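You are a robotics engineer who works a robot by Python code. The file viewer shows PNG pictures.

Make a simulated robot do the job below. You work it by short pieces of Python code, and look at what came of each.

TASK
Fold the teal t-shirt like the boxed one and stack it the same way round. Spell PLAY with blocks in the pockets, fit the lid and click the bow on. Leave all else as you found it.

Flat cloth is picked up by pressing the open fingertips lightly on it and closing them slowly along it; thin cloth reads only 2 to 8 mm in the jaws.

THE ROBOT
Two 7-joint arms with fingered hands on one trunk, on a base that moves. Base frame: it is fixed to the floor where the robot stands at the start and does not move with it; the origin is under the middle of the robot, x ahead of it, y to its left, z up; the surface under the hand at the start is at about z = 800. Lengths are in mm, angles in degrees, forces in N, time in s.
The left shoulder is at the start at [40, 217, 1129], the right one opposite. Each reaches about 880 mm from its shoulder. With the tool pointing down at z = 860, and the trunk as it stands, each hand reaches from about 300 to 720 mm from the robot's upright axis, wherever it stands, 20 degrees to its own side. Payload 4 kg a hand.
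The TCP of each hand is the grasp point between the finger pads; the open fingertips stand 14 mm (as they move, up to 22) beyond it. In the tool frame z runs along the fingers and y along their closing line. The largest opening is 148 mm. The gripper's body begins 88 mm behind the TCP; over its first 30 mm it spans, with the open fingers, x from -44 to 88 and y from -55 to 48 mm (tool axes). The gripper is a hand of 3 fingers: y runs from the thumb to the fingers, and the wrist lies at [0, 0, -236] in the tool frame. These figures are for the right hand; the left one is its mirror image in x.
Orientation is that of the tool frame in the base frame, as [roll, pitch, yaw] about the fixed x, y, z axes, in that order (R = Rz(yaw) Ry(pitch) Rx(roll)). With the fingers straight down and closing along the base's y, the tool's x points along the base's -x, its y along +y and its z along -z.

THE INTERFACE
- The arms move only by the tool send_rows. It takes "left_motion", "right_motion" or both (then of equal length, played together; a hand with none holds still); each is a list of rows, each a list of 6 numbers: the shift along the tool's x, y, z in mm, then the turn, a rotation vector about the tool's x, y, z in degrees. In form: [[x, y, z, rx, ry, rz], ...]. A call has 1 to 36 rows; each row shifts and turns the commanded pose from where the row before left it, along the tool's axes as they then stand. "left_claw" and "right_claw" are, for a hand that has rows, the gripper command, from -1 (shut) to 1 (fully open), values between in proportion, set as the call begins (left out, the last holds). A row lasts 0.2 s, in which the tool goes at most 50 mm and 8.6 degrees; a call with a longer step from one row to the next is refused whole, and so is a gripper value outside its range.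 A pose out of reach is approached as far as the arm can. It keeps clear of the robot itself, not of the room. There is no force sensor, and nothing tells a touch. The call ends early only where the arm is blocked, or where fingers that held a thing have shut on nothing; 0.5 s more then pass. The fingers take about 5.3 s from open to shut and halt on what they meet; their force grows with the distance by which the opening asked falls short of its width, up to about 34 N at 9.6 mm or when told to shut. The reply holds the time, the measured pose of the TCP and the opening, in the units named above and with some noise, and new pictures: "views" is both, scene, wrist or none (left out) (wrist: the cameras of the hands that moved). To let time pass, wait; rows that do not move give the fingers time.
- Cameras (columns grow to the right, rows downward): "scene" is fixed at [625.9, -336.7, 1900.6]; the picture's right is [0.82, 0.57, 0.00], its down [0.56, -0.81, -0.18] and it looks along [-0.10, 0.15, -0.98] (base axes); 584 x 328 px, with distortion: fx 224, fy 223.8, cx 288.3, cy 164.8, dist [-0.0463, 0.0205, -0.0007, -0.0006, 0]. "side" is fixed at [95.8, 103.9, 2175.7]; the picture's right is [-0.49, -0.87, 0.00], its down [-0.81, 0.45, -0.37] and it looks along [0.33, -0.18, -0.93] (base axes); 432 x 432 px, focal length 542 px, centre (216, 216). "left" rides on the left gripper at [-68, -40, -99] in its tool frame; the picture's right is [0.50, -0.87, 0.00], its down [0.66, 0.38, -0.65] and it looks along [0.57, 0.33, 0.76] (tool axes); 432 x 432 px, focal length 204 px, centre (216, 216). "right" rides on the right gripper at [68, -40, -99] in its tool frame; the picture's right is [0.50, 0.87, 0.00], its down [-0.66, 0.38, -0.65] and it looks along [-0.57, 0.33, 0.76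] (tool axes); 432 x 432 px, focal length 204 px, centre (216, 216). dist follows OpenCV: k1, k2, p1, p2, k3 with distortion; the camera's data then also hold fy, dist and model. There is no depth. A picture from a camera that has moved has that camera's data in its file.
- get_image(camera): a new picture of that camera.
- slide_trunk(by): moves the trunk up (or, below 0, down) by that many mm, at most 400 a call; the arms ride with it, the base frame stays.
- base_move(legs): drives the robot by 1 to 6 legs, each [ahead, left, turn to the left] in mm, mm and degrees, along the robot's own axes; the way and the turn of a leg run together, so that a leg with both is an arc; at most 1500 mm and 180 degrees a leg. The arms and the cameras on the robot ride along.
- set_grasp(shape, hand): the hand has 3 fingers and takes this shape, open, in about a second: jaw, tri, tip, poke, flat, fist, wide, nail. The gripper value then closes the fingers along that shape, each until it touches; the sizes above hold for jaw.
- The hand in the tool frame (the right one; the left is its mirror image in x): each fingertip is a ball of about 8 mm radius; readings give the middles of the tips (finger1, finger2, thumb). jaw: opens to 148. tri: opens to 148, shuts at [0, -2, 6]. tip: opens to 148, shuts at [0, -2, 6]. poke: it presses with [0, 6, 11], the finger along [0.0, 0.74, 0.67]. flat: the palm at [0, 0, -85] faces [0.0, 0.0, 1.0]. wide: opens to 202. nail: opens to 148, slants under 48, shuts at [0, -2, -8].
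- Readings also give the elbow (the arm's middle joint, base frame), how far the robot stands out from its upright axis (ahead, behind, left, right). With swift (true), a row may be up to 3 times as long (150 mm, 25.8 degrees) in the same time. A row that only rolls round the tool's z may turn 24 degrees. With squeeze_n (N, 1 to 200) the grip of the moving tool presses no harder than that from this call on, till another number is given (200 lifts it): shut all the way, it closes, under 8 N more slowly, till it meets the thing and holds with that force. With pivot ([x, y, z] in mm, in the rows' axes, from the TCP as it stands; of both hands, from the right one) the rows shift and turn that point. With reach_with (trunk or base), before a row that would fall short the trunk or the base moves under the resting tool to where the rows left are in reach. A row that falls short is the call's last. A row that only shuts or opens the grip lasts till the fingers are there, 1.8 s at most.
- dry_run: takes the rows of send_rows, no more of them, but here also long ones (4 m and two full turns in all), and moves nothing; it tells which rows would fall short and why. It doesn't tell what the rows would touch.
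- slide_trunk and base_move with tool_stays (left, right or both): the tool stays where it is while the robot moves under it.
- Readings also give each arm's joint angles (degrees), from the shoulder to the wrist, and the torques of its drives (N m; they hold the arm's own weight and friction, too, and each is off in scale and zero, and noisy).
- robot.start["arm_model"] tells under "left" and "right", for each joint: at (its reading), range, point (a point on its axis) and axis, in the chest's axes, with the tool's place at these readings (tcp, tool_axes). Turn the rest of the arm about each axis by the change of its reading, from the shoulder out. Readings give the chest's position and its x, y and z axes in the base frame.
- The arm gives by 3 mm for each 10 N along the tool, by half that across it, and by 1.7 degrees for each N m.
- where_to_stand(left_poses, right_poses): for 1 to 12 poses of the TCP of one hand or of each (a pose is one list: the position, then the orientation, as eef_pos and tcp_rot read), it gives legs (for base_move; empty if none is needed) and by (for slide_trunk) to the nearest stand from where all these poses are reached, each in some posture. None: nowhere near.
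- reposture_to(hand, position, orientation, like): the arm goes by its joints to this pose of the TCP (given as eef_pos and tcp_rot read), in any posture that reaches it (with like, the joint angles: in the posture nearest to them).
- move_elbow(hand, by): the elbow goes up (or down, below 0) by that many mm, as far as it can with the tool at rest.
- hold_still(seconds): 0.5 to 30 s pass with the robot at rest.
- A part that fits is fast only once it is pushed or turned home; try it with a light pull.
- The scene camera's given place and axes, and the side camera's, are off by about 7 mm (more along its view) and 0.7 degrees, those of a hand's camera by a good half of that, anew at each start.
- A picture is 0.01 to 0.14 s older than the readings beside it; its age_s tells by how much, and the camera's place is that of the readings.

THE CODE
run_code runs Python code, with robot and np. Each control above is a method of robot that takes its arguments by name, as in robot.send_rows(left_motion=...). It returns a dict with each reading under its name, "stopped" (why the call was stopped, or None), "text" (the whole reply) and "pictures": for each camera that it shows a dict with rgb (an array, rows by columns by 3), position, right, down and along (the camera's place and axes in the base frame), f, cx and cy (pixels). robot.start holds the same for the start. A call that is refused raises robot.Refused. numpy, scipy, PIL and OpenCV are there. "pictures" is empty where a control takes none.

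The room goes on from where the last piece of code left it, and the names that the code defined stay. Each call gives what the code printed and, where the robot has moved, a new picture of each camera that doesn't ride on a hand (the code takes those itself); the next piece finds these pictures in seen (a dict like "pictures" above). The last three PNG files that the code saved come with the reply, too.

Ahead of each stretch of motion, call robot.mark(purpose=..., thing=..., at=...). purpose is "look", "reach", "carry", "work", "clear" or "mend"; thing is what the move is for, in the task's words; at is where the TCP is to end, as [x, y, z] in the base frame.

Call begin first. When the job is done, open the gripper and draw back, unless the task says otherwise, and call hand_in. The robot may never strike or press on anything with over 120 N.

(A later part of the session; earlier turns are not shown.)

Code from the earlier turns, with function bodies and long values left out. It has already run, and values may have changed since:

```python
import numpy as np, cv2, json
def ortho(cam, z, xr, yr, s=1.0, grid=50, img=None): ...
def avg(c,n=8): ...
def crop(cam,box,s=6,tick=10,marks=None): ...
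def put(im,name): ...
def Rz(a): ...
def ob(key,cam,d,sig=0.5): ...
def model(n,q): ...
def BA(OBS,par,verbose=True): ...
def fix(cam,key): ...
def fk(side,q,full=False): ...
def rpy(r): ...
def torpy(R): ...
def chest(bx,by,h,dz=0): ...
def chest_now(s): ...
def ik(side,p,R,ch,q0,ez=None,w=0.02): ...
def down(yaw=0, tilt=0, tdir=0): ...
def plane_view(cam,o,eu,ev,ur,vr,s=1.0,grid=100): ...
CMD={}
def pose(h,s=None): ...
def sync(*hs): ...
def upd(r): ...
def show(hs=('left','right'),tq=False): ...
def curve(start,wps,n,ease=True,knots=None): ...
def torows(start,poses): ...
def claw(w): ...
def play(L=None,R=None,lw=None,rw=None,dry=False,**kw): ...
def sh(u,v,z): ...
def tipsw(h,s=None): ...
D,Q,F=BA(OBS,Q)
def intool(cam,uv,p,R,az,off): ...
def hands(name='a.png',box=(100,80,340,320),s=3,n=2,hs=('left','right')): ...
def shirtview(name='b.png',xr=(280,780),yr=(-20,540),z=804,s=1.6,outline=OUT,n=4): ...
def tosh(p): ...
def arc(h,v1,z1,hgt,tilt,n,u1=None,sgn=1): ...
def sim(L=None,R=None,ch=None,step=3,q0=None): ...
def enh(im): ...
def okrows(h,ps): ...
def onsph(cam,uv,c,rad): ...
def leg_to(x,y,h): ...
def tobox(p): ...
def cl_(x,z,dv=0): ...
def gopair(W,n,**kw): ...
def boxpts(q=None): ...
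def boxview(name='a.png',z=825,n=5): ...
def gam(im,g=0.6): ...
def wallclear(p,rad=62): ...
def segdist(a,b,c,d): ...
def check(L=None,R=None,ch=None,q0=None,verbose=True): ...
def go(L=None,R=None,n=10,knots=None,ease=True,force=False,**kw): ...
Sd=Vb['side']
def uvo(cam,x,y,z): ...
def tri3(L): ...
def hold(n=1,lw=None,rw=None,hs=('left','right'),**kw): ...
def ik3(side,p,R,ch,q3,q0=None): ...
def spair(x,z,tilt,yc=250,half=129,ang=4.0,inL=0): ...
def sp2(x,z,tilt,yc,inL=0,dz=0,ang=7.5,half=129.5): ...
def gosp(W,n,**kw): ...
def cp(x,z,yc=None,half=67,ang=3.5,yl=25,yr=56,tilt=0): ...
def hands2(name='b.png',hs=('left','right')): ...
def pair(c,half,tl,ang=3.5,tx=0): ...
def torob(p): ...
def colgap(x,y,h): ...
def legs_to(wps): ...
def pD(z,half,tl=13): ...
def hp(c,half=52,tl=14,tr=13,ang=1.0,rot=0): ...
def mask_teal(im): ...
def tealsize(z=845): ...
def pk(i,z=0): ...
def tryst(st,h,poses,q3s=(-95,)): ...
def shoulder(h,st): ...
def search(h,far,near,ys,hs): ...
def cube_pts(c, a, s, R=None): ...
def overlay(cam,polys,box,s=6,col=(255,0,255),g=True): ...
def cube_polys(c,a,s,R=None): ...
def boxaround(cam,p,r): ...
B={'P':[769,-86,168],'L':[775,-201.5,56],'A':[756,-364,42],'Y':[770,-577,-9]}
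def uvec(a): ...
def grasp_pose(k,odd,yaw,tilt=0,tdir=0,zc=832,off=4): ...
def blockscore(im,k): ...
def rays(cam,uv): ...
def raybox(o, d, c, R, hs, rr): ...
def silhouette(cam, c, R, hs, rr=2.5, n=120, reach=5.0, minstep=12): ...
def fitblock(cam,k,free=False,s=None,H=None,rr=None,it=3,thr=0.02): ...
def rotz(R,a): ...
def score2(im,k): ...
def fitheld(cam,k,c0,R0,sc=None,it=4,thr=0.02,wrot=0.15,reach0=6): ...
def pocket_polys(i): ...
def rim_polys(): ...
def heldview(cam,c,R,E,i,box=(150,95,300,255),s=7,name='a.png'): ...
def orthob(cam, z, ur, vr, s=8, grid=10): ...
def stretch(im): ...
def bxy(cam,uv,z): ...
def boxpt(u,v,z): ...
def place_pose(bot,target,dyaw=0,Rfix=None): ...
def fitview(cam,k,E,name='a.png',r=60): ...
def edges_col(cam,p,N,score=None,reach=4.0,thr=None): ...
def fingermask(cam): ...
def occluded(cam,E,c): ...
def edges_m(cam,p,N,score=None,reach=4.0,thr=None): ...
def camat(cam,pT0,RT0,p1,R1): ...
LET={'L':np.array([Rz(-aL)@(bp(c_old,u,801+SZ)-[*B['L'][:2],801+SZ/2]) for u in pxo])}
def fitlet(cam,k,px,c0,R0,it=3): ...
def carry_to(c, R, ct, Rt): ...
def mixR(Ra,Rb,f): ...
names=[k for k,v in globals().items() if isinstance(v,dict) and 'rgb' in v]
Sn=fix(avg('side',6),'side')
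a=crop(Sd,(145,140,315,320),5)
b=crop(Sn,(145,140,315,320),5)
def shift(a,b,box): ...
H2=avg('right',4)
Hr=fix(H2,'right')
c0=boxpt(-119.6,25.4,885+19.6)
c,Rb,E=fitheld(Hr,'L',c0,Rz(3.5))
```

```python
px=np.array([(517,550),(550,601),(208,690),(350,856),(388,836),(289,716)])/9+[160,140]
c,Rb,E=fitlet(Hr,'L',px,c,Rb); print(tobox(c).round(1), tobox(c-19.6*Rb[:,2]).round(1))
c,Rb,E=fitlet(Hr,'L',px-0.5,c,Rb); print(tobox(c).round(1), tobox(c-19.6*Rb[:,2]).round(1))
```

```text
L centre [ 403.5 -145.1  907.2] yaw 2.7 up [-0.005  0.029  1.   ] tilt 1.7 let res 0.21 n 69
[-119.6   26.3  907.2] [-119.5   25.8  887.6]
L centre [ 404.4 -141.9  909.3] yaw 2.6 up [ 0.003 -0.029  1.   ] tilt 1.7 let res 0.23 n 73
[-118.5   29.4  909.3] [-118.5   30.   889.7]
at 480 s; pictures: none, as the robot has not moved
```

```python
robot.mark(purpose='carry',thing='block L',at=[411.5,-145,921])
p,R=CMD['right']
go(R=[(p+0.9*uvec(93.5)+[0,0,-0.3],R)],n=1)
robot.mark(purpose='clear',thing='block L',at=[411.5,-145,921])
hold(1,rw=52,hs=('right',))
show(('right',))
Hr=fix(avg('right',2),'right')
put(orthob(Hr,913.5,(-170,-70),(-40,110),7),'a.png')
put(crop(Hr,(130,80,330,280),5),'b.png')
```

```text
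right [ 411.6 -145.5  920.2] [-178.8, 0.6, 32.8] dev [-0.8 -1.3 -0.4] w 50.0 tips [[19.2, 11.7, 5.3], [-28.6, 15.9, 5.5], [0.1, -34.6, 5.0]] 
   q [112.3, 26.4, -90.1, 127.5, -99.5, 102.0, -33.3] elb [532.0, -403.0, 1167.1] 
t 481.8 stopped None base [74.4, -201.0, 21.2] chest [78.3, -199.1, 1037.6]
at 482 s; pictures: scene, side, a.png, b.png
```

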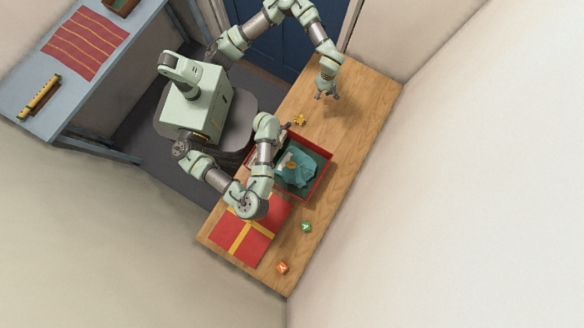

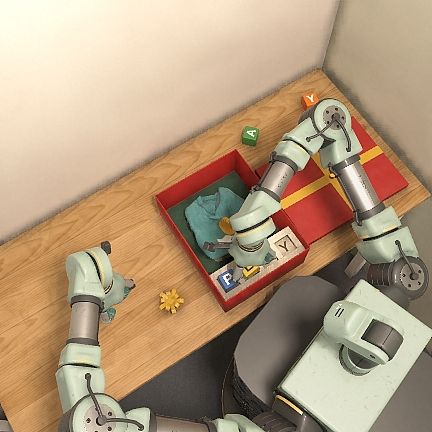

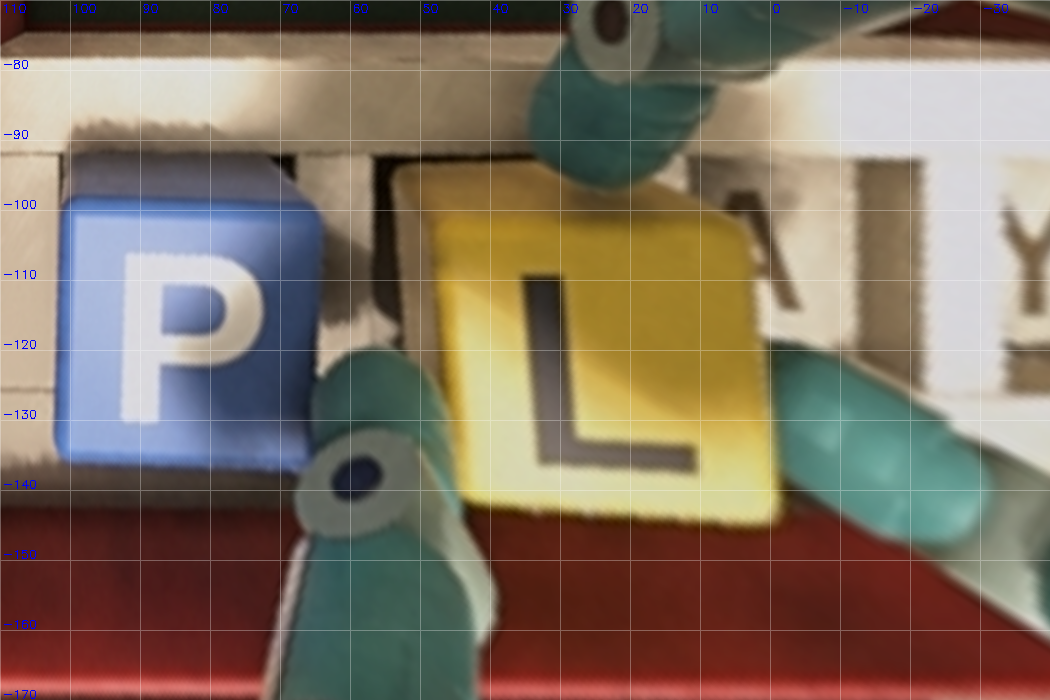

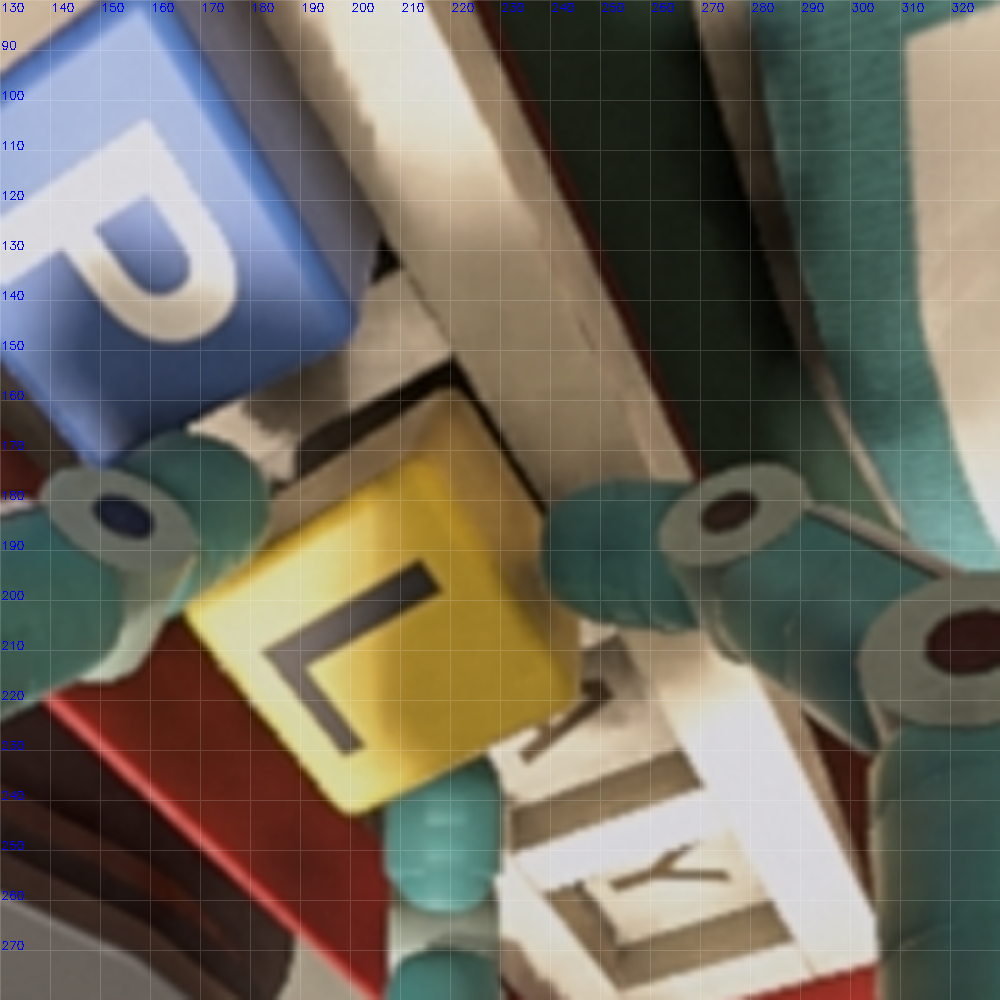

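```python
Hr=fix(avg('right',6),'right')
px=np.array([(420,561),(441,591),(262,652),(345,756),(364,746),(306,667)])/5+[130,80]
c,Rb,E=fitheld(Hr,'L',boxpt(-119.6,28,903),Rz(3.5),wrot=0.02)
c,Rb,E=fitlet(Hr,'L',px,c,Rb); print(tobox(c).round(1), tobox(c-19.6*Rb[:,2]).round(1))
for sx in(1,-1):
    for sy in (1,-1):
        print(sx,sy,tobox(c+Rb@[19.6*sx,19.6*sy,-19.6]).round(1),tobox(c+Rb@[19.6*sx,19.6*sy,19.6]).round(1))
print([tobox(t).round(1) for t in tipsw('right')])
heldview(Hr,c,Rb,E,1,box=(150,135,270,260),s=8)
Sn=fix(avg('side',8),'side'); put(crop(Sn,(205,245,295,305),12),'b.png')
put(gam(crop(Hr,(160,140,260,255),9),0.6) if True else None,'c.png')
```

```text
L centre [ 405.7 -142.7  906.3] rpy [-0.7  2.8 -0. ] n 81 mad 0.14
L centre [ 404.5 -145.6  903.6] yaw 7.5 up [-0.016  0.228  0.974] tilt 13.2 let res 0.24 n 76
[-118.6   25.8  903.6] [-118.6   21.3  884.5]
1 1 [-100.4   41.7  879.8] [-100.5   50.6  917.9]
1 -1 [-97.7   3.6 888.7] [-97.7  12.6 926.9]
-1 1 [-139.5   39.   880.3] [-139.6   48.   918.5]
-1 -1 [-136.8    0.9  889.3] [-136.8    9.9  927.4]
[array([-89.1,  24.7, 914.5]), array([-128.8,   -2.3,  914.7]), array([-128.4,   55.7,  915.9])]
at 482 s; pictures: a.png, b.png, c.png
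```

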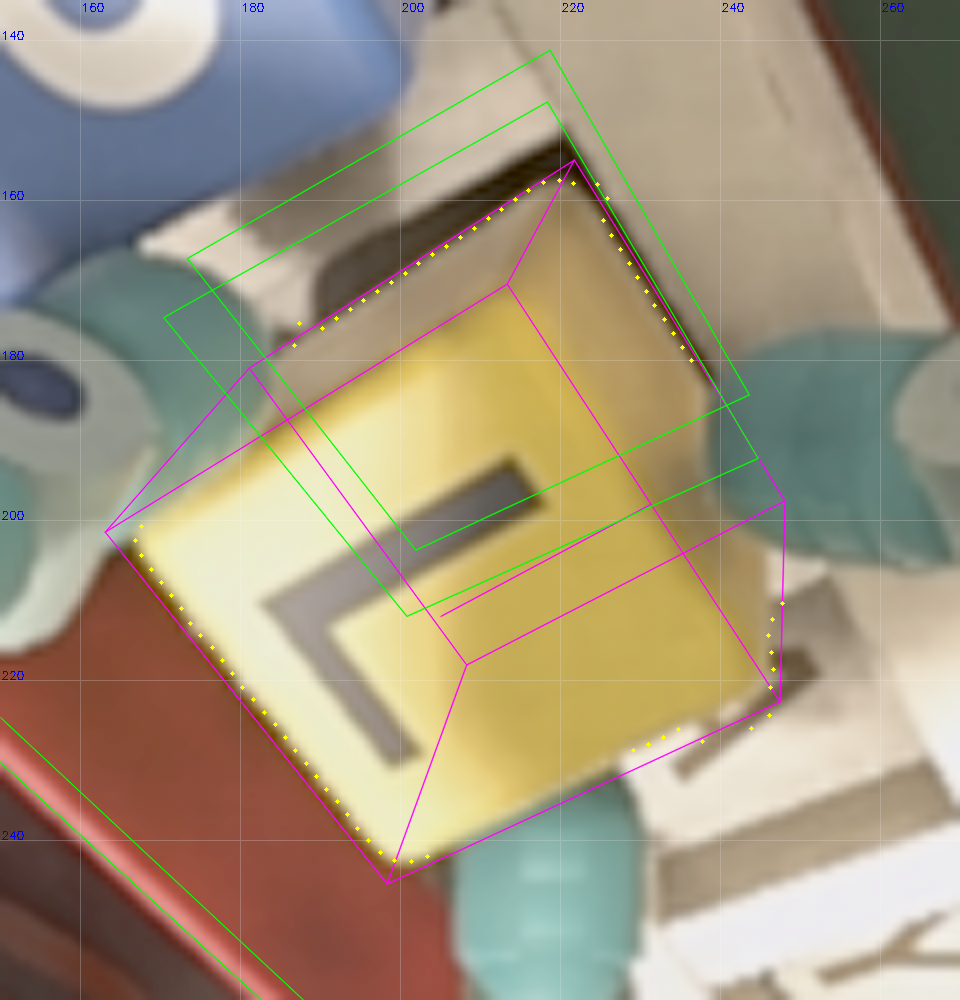

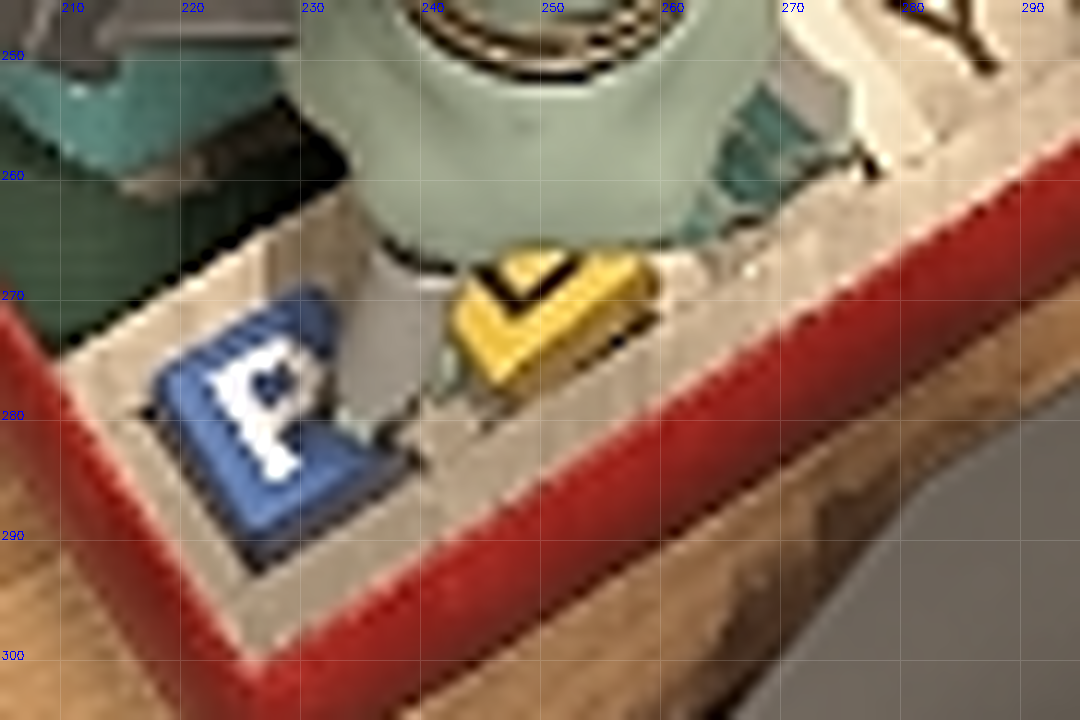

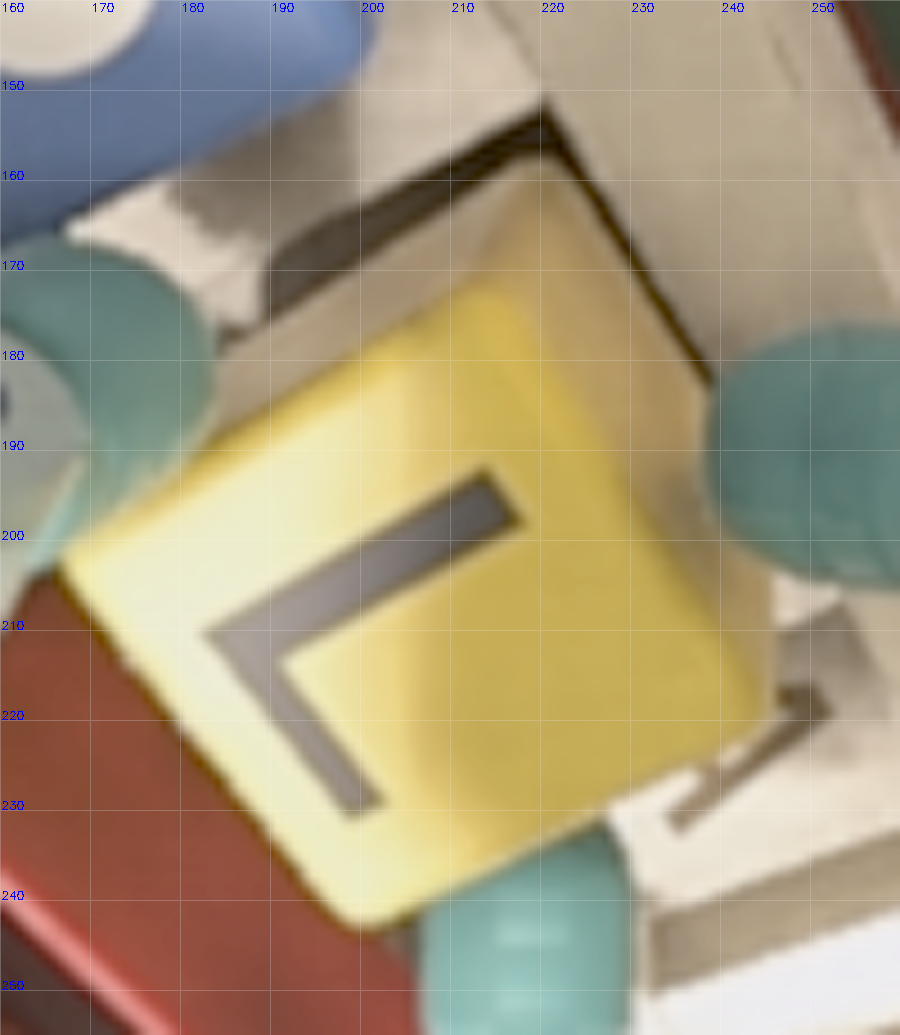

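```python
robot.mark(purpose='mend',thing='block L',at=[411.4,-142.5,921])
hold(1,rw=0,hs=('right',),squeeze_n=12)
show(('right',))
print([tobox(t).round(1) for t in tipsw('right')])
Hr=fix(avg('right',4),'right')
put(orthob(Hr,885,(-170,-70),(-40,110),7),'a.png')
put(crop(Hr,(160,140,260,255),9),'b.png')
```

```text
right [ 411.9 -145.5  920.4] [-178.8, 0.6, 32.7] dev [-0.5 -1.3 -0.2] w 40.0 tips [[12.4, 8.1, 3.4], [-23.7, 15.5, 5.1], [0.0, -31.4, 4.9]] 
   q [112.3, 26.4, -90.1, 127.4, -99.5, 102.1, -33.4] elb [532.0, -403.0, 1168.0] 
t 483.5 stopped None base [74.4, -201.0, 21.2] chest [78.4, -199.2, 1037.6]
[array([-96.5,  24.4, 916.7]), array([-1.244e+02,  4.000e-01,  9.152e+02]), array([-126.6,   52.9,  916.2])]
at 483 s; pictures: scene, side, a.png, b.png
```

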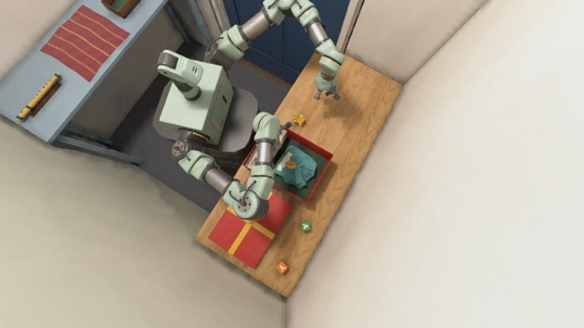

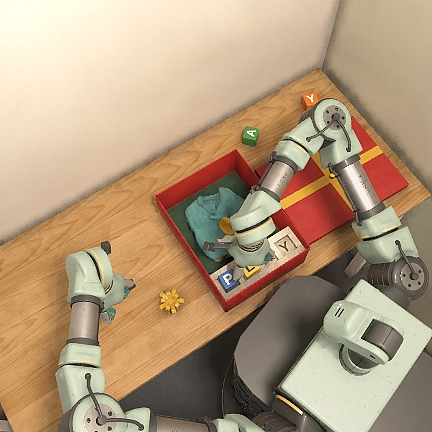

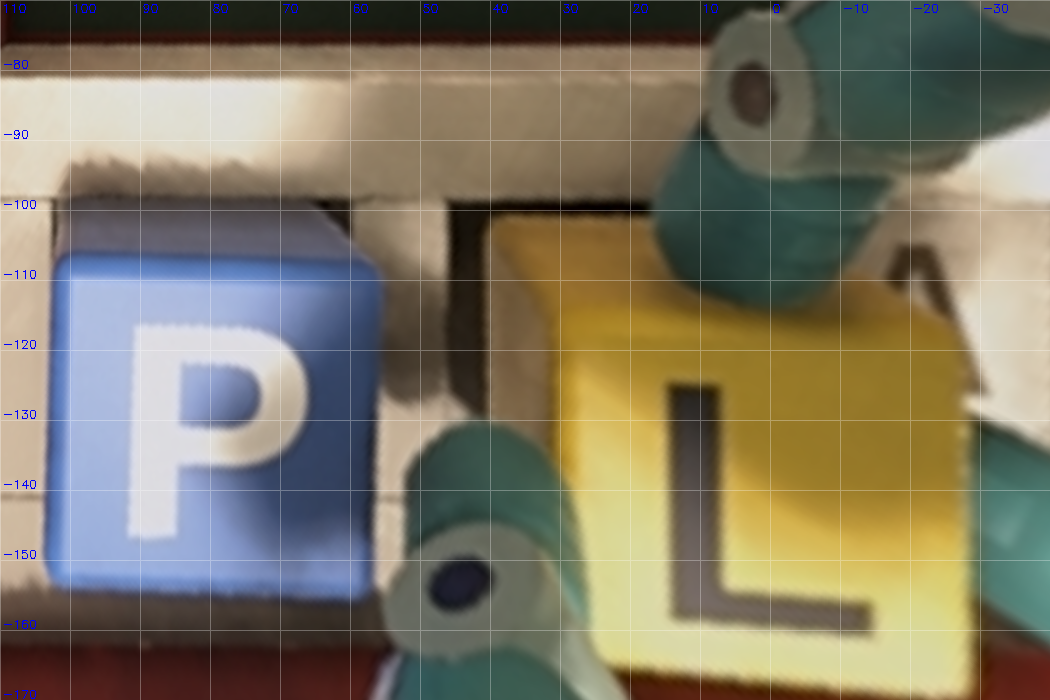

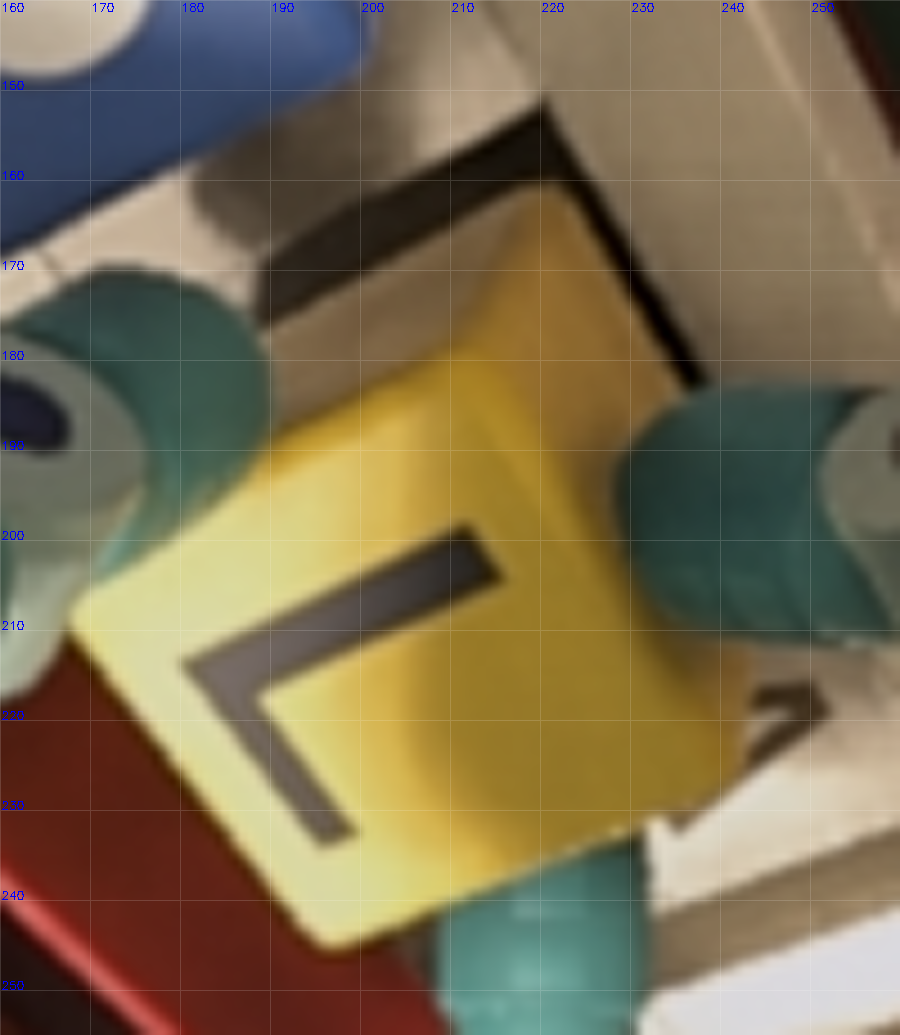

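```python
px=np.array([(468,523),(505,580),(181,662),(325,848),(358,832),(257,698)])/9+[160,140]
c,Rb,E=fitlet(Hr,'L',px-0.5,c,Rb); print(tobox(c).round(1), tobox(c-19.6*Rb[:,2]).round(1))
for sx in(1,-1):
    for sy in (1,-1):
        print(sx,sy,tobox(c+Rb@[19.6*sx,19.6*sy,-19.6]).round(1),tobox(c+Rb@[19.6*sx,19.6*sy,19.6]).round(1))
c2,Rb2,E=fitlet(Hr,'L',px,c,Rb); print(tobox(c2).round(1), tobox(c2-19.6*Rb2[:,2]).round(1))
heldview(Hr,c,Rb,E,1,box=(150,135,270,260),s=8)
```

```text
L centre [ 403.2 -146.2  906. ] yaw 5.9 up [-0.071  0.211  0.975] tilt 12.8 let res 0.28 n 70
[-119.9   25.3  906. ] [-118.8   21.1  886.9]
1 1 [-99.8  41.  883.6] [-102.    49.4  921.9]
1 -1 [-98.6   2.8 892.1] [-100.9   11.2  930.3]
-1 1 [-138.9   39.4  881.7] [-141.1   47.8  919.9]
-1 -1 [-137.7    1.1  890.2] [-140.     9.6  928.4]
L centre [ 403.2 -146.4  906. ] yaw 5.7 up [-0.067  0.199  0.978] tilt 12.1 let res 0.23 n 69
[-119.9   25.1  906. ] [-118.8   21.1  886.8]
at 483 s; pictures: a.png
```

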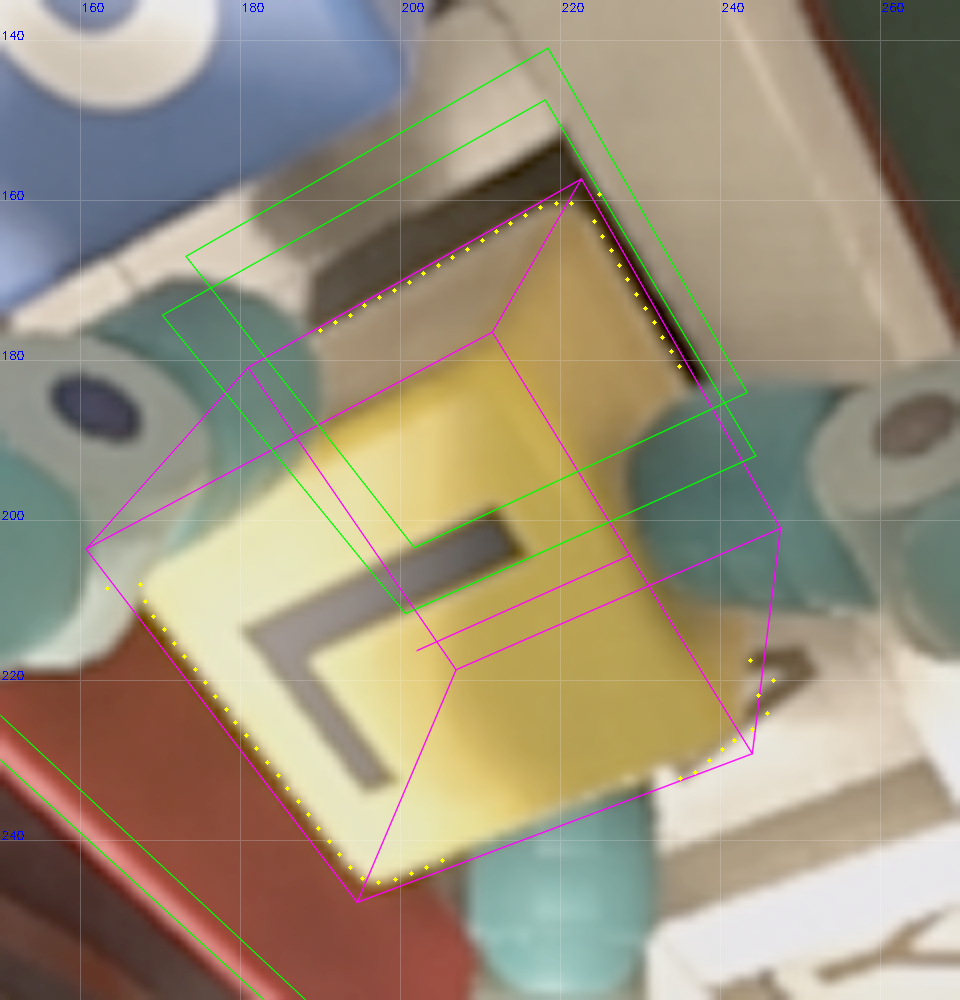

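```python
o=np.array(Hr['position']); d=(c2-o)/np.linalg.norm(c2-o); ce=c2+d*2.5; Re=Rb2
bot=ce-19.6*Re[:,2]; print('bot',tobox(bot).round(1))
p1=carry_to(bot,Re,boxpt(-119.7,24.3,bot[2]+0.5),Re)
p2=carry_to(bot,Re,boxpt(-119.7,25.6,882.5),mixR(Re,Rz(3.55),0.8))
print(p1[0]-CMD['right'][0],p2[0]-CMD['right'][0])
pT,RT=pose('right'); M=p2[1]@CMD['right'][1].T
print([tobox(pT+(p2[0]-CMD['right'][0])+M@(t-pT)).round(1) for t in tipsw('right')])
go(R=[p1,p2],n=4,knots=[0,0.4,1] if False else None,dry=True)
```

```text
bot [-119.7   19.9  884.8]
[-0.28057028  4.40521672  0.5       ] [ 1.54810811 -0.29079723 -2.26901832]
[array([-95.1,  24.3, 913.7]), array([-123.8,    1.5,  909.5]), array([-124.4,   53.2,  919.1])]
check: wall 200 arm-arm 324 err 0.0 elbow z 1139 joint margin 13 {'left': ([127, 34, -121, 93, -90, 97, -92], [215, 281, 1215]), 'right': ([108, 33, -87, 131, -101, 95, -31], [537, -443, 1139])}
DRY every row is in reach
right fingertips at the last pose, as now bent (base frame): [[427.0, -145.0, 913.0], [399.0, -170.0, 909.0], [396.0, -119.0, 918.0]]
at 483 s; pictures: scene, side
```

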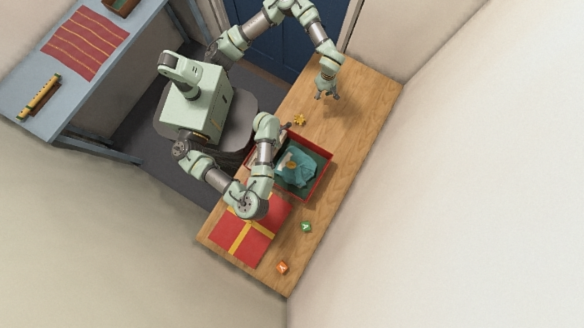

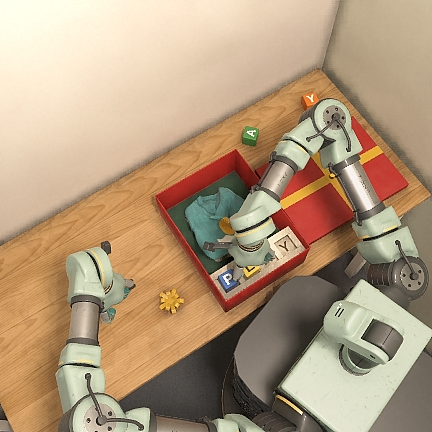

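```python
robot.mark(purpose='mend',thing='block L',at=list(p2[0]))
go(R=[p1,p2],n=5,knots=[0.35,1])
show(('right',))
print([tobox(t).round(1) for t in tipsw('right')])
Hr=fix(avg('right',4),'right')
put(orthob(Hr,885,(-170,-70),(-40,110),7),'a.png')
put(crop(Hr,(160,140,260,255),9),'b.png')
```

```text
right [ 413.1 -145.3  917.8] [-169.4, -2.0, 31.2] dev [-0.8 -0.8 -0.5] w 39.8 tips [[12.4, 8.1, 3.4], [-23.7, 15.5, 5.1], [0.0, -30.8, 5.9]] 
   q [107.9, 33.4, -86.0, 131.4, -100.4, 95.4, -30.3] elb [537.0, -444.0, 1140.0] 
t 485.0 stopped None base [74.4, -201.0, 21.2] chest [78.4, -199.5, 1037.6]
[array([-95.4,  24.9, 913.4]), array([-124.1,    2. ,  909.1]), array([-124.5,   53.3,  917.7])]
at 485 s; pictures: scene, side, a.png, b.png
```

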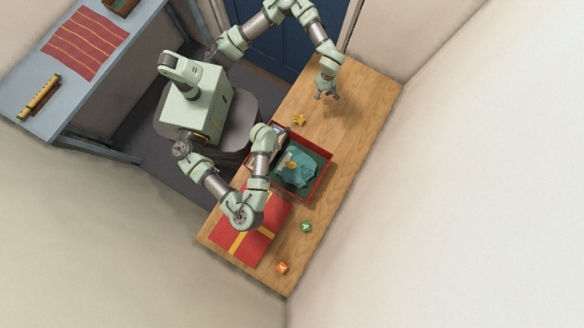

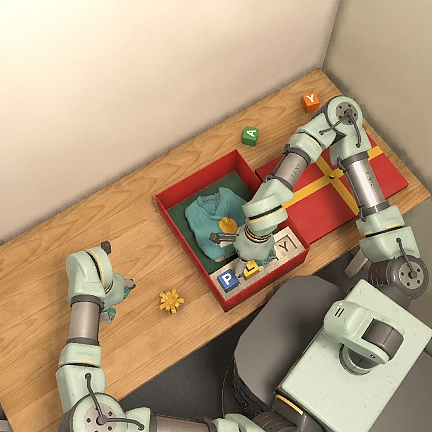

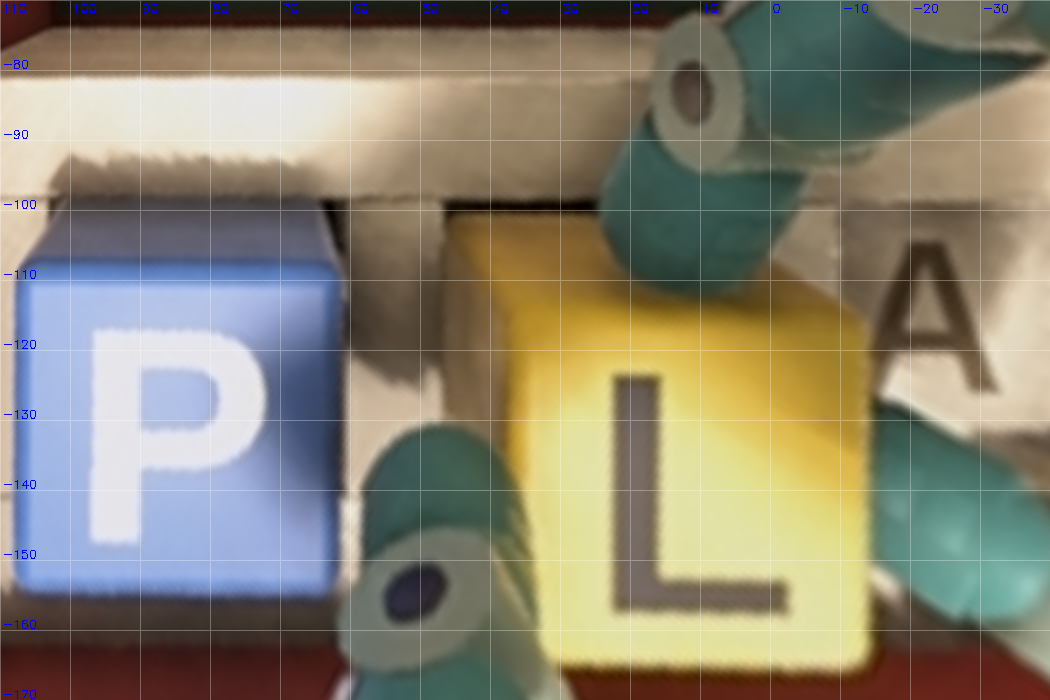

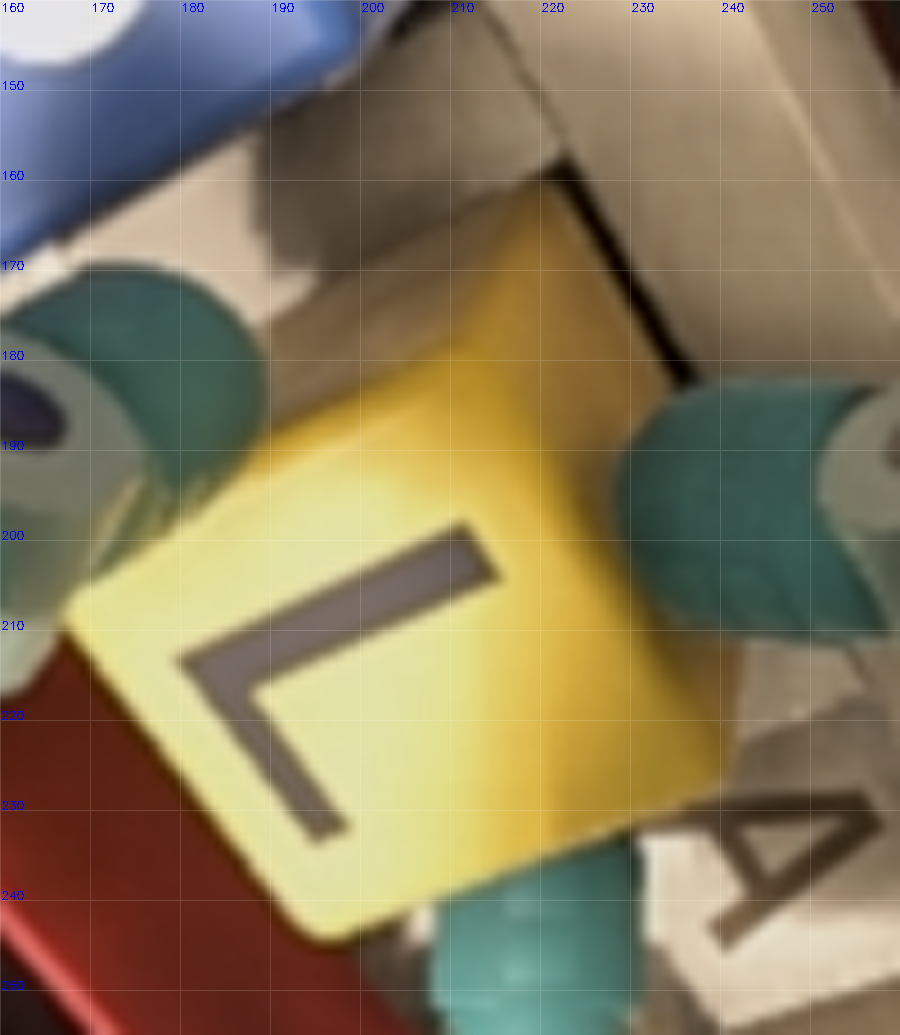

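```python
p,R=CMD['right']
robot.mark(purpose='carry',thing='block L',at=list(p+[0,0,-2]))
go(R=[(p+[0,0,-2]-0.5*uvec(93.5),R)],n=1)
robot.mark(purpose='clear',thing='block L',at=list(p+[0,0,-2]))
hold(1,rw=52,hs=('right',))
show(('right',))
Hr=fix(avg('right',2),'right')
put(orthob(Hr,913.5,(-170,-70),(-40,110),7),'a.png')
put(crop(Hr,(130,80,330,280),5),'b.png')
```

```text
right [ 412.9 -146.6  915.7] [-169.4, -1.9, 31.2] dev [-1.1 -1.6 -0.6] w 52.6 tips [[28.9, 16.2, 5.1], [-28.7, 17.5, 5.0], [-1.1, -33.6, 5.7]] 
   q [107.7, 33.5, -86.2, 131.7, -100.6, 95.4, -30.3] elb [537.0, -445.0, 1138.0] 
t 487.0 stopped None base [74.4, -201.0, 21.2] chest [78.3, -199.4, 1037.6]
at 487 s; pictures: scene, side, a.png, b.png
```

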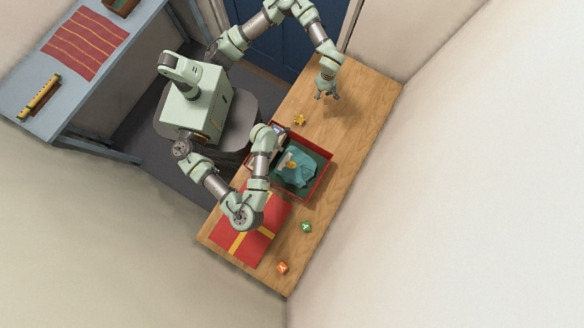

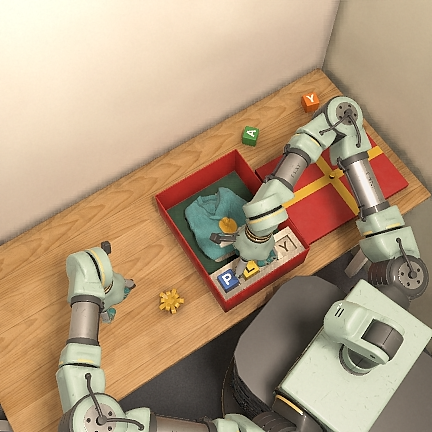

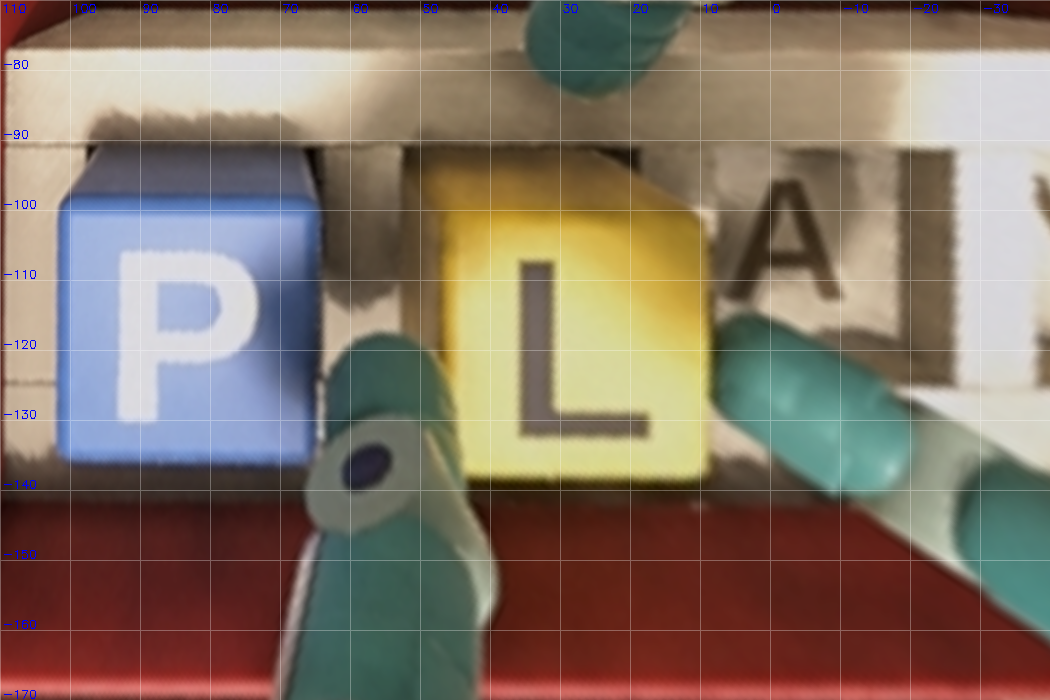

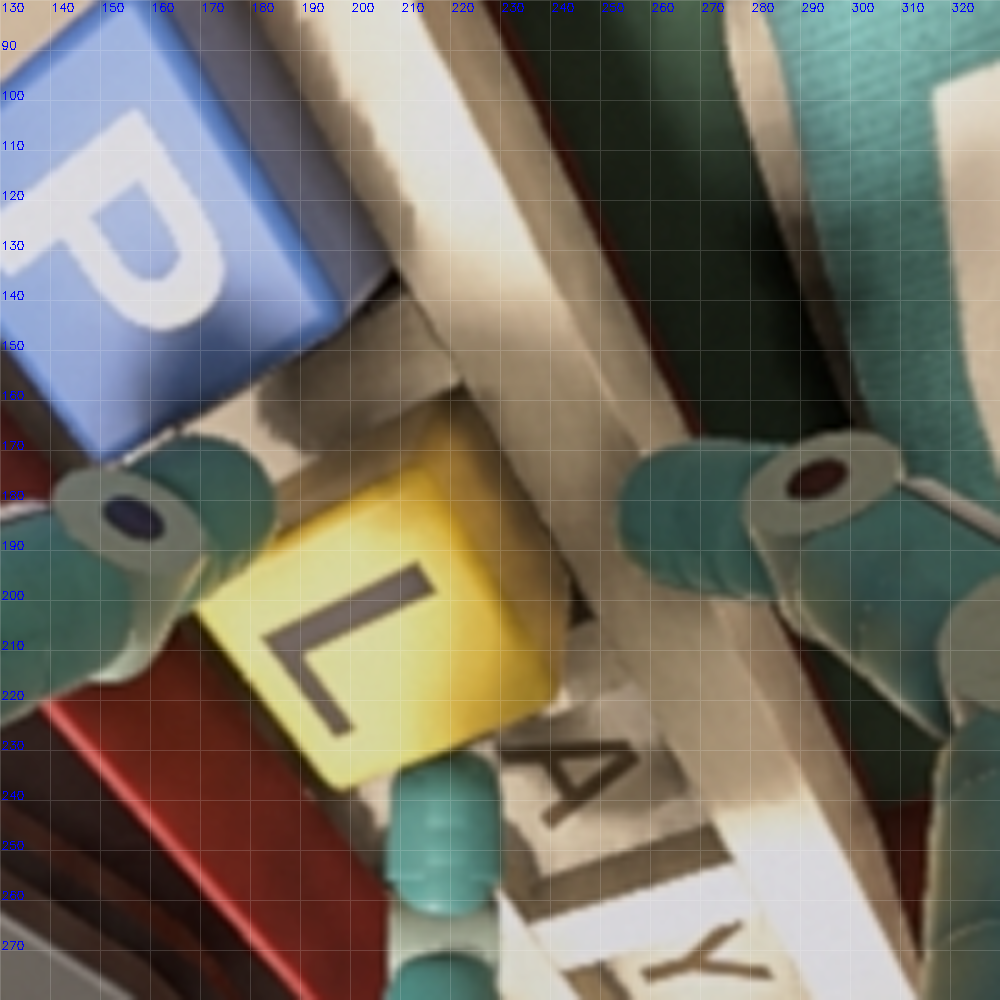

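```python
Sn=fix(avg('side',6),'side')
put(np.hstack([ortho(Sn,840.2,(716,796),(-404,-324),8),ortho(Sn,840.2,(730,810),(-617,-537),8)]),'a.png')
g,Rg=grasp_pose('A',42,252,0,0,834.4,off=4)
p,R=CMD['right']
wp=[(p+[0,-3,45],mixR(R,down(213),0.3)),(np.array([560,-250,990.]),down(228)),(np.array([720,-350,950.]),down(248)),(g+[0,0,50],Rg)]
go(R=wp,n=16,dry=True)
```

```text
check: wall 45 arm-arm 330 err 0.0 elbow z 1130 joint margin 14 {'left': ([127, 34, -121, 93, -90, 97, -92], [214, 281, 1215]), 'right': ([111, 44, -116, 64, -105, 105, -158], [522, -509, 1130])}
DRY every row is in reach
right fingertips at the last pose, as now bent (base frame): [[783.0, -338.0, 882.0], [766.0, -394.0, 883.0], [726.0, -351.0, 882.0]]
at 487 s; pictures: scene, side, a.png
```

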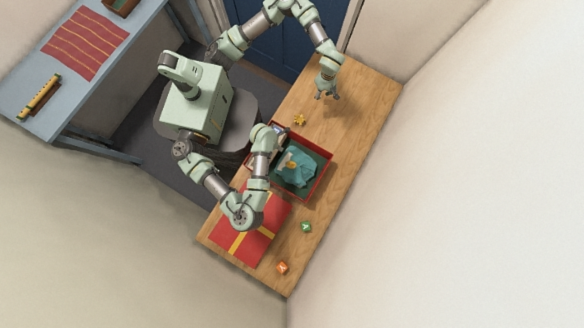

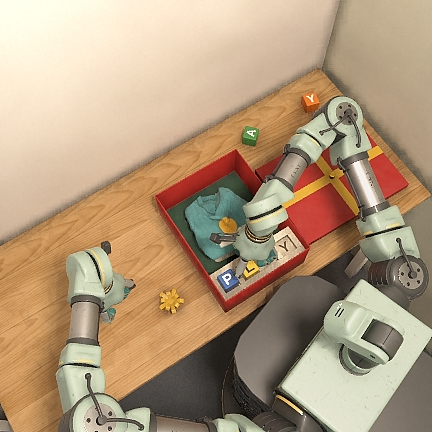

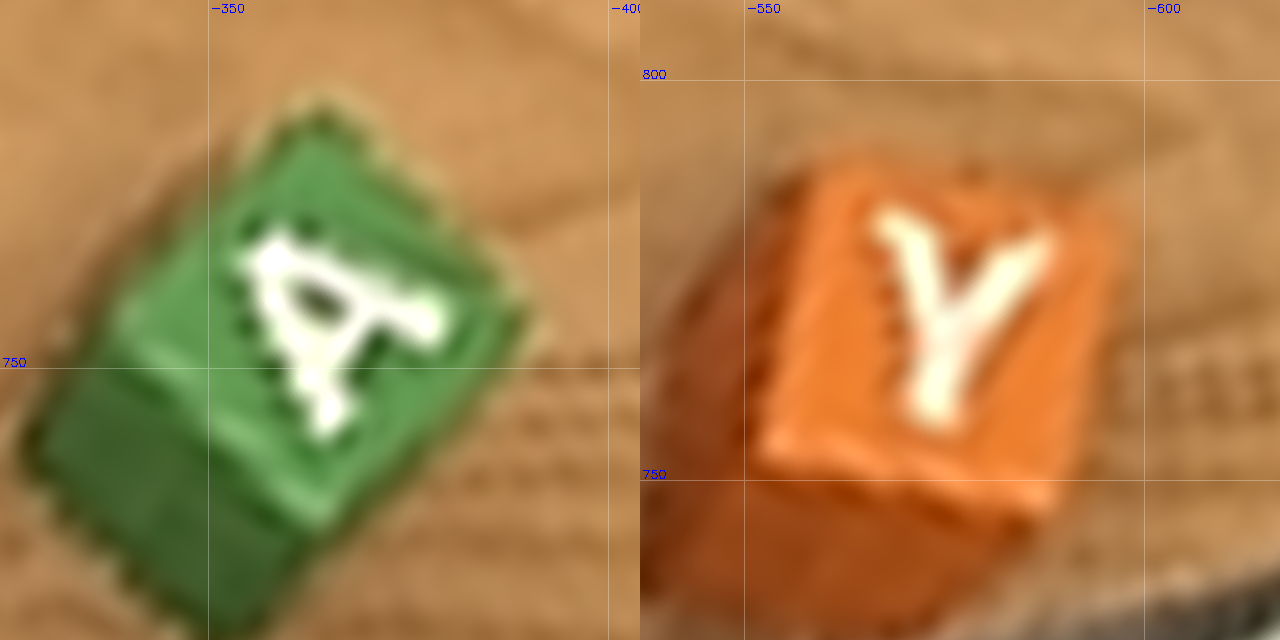

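```python
B['A']=[757,-364,45]
g,Rg=grasp_pose('A',45,255,0,0,834.4,off=4)
p,R=CMD['right']
wp=[(p+[0,-2,45],mixR(R,down(213),0.3)),(np.array([560,-250,990.]),down(229)),(np.array([720,-350,950.]),down(250)),(g+[0,0,50],Rg)]
robot.mark(purpose='reach',thing='block A',at=list(g))
go(R=wp,n=16)
show(('right',))
Hr=fix(avg('right',4),'right')
x,E=fitblock(Hr,'A'); fitview(Hr,'A',E)
put(crop(Hr,(0,0,432,432),2,20),'b.png')
```

```text
right [ 759.8 -361.2  887.9] [-179.7, -0.3, 75.0] dev [-0.  -0.  -2.5] w 53.1 tips [[28.9, 16.2, 5.1], [-29.6, 16.7, 5.8], [-1.1, -33.6, 5.7]] 
   q [111.7, 44.6, -115.3, 66.1, -105.3, 105.7, -159.7] elb [521.0, -516.0, 1130.0] 
t 491.3 stopped None base [74.4, -201.0, 21.2] chest [79.1, -200.0, 1037.6]
A [ 758.32 -365.98   44.24   39.2    38.6     2.8 ] n 118 mad 0.17
at 491 s; pictures: scene, side, a.png, b.png
```

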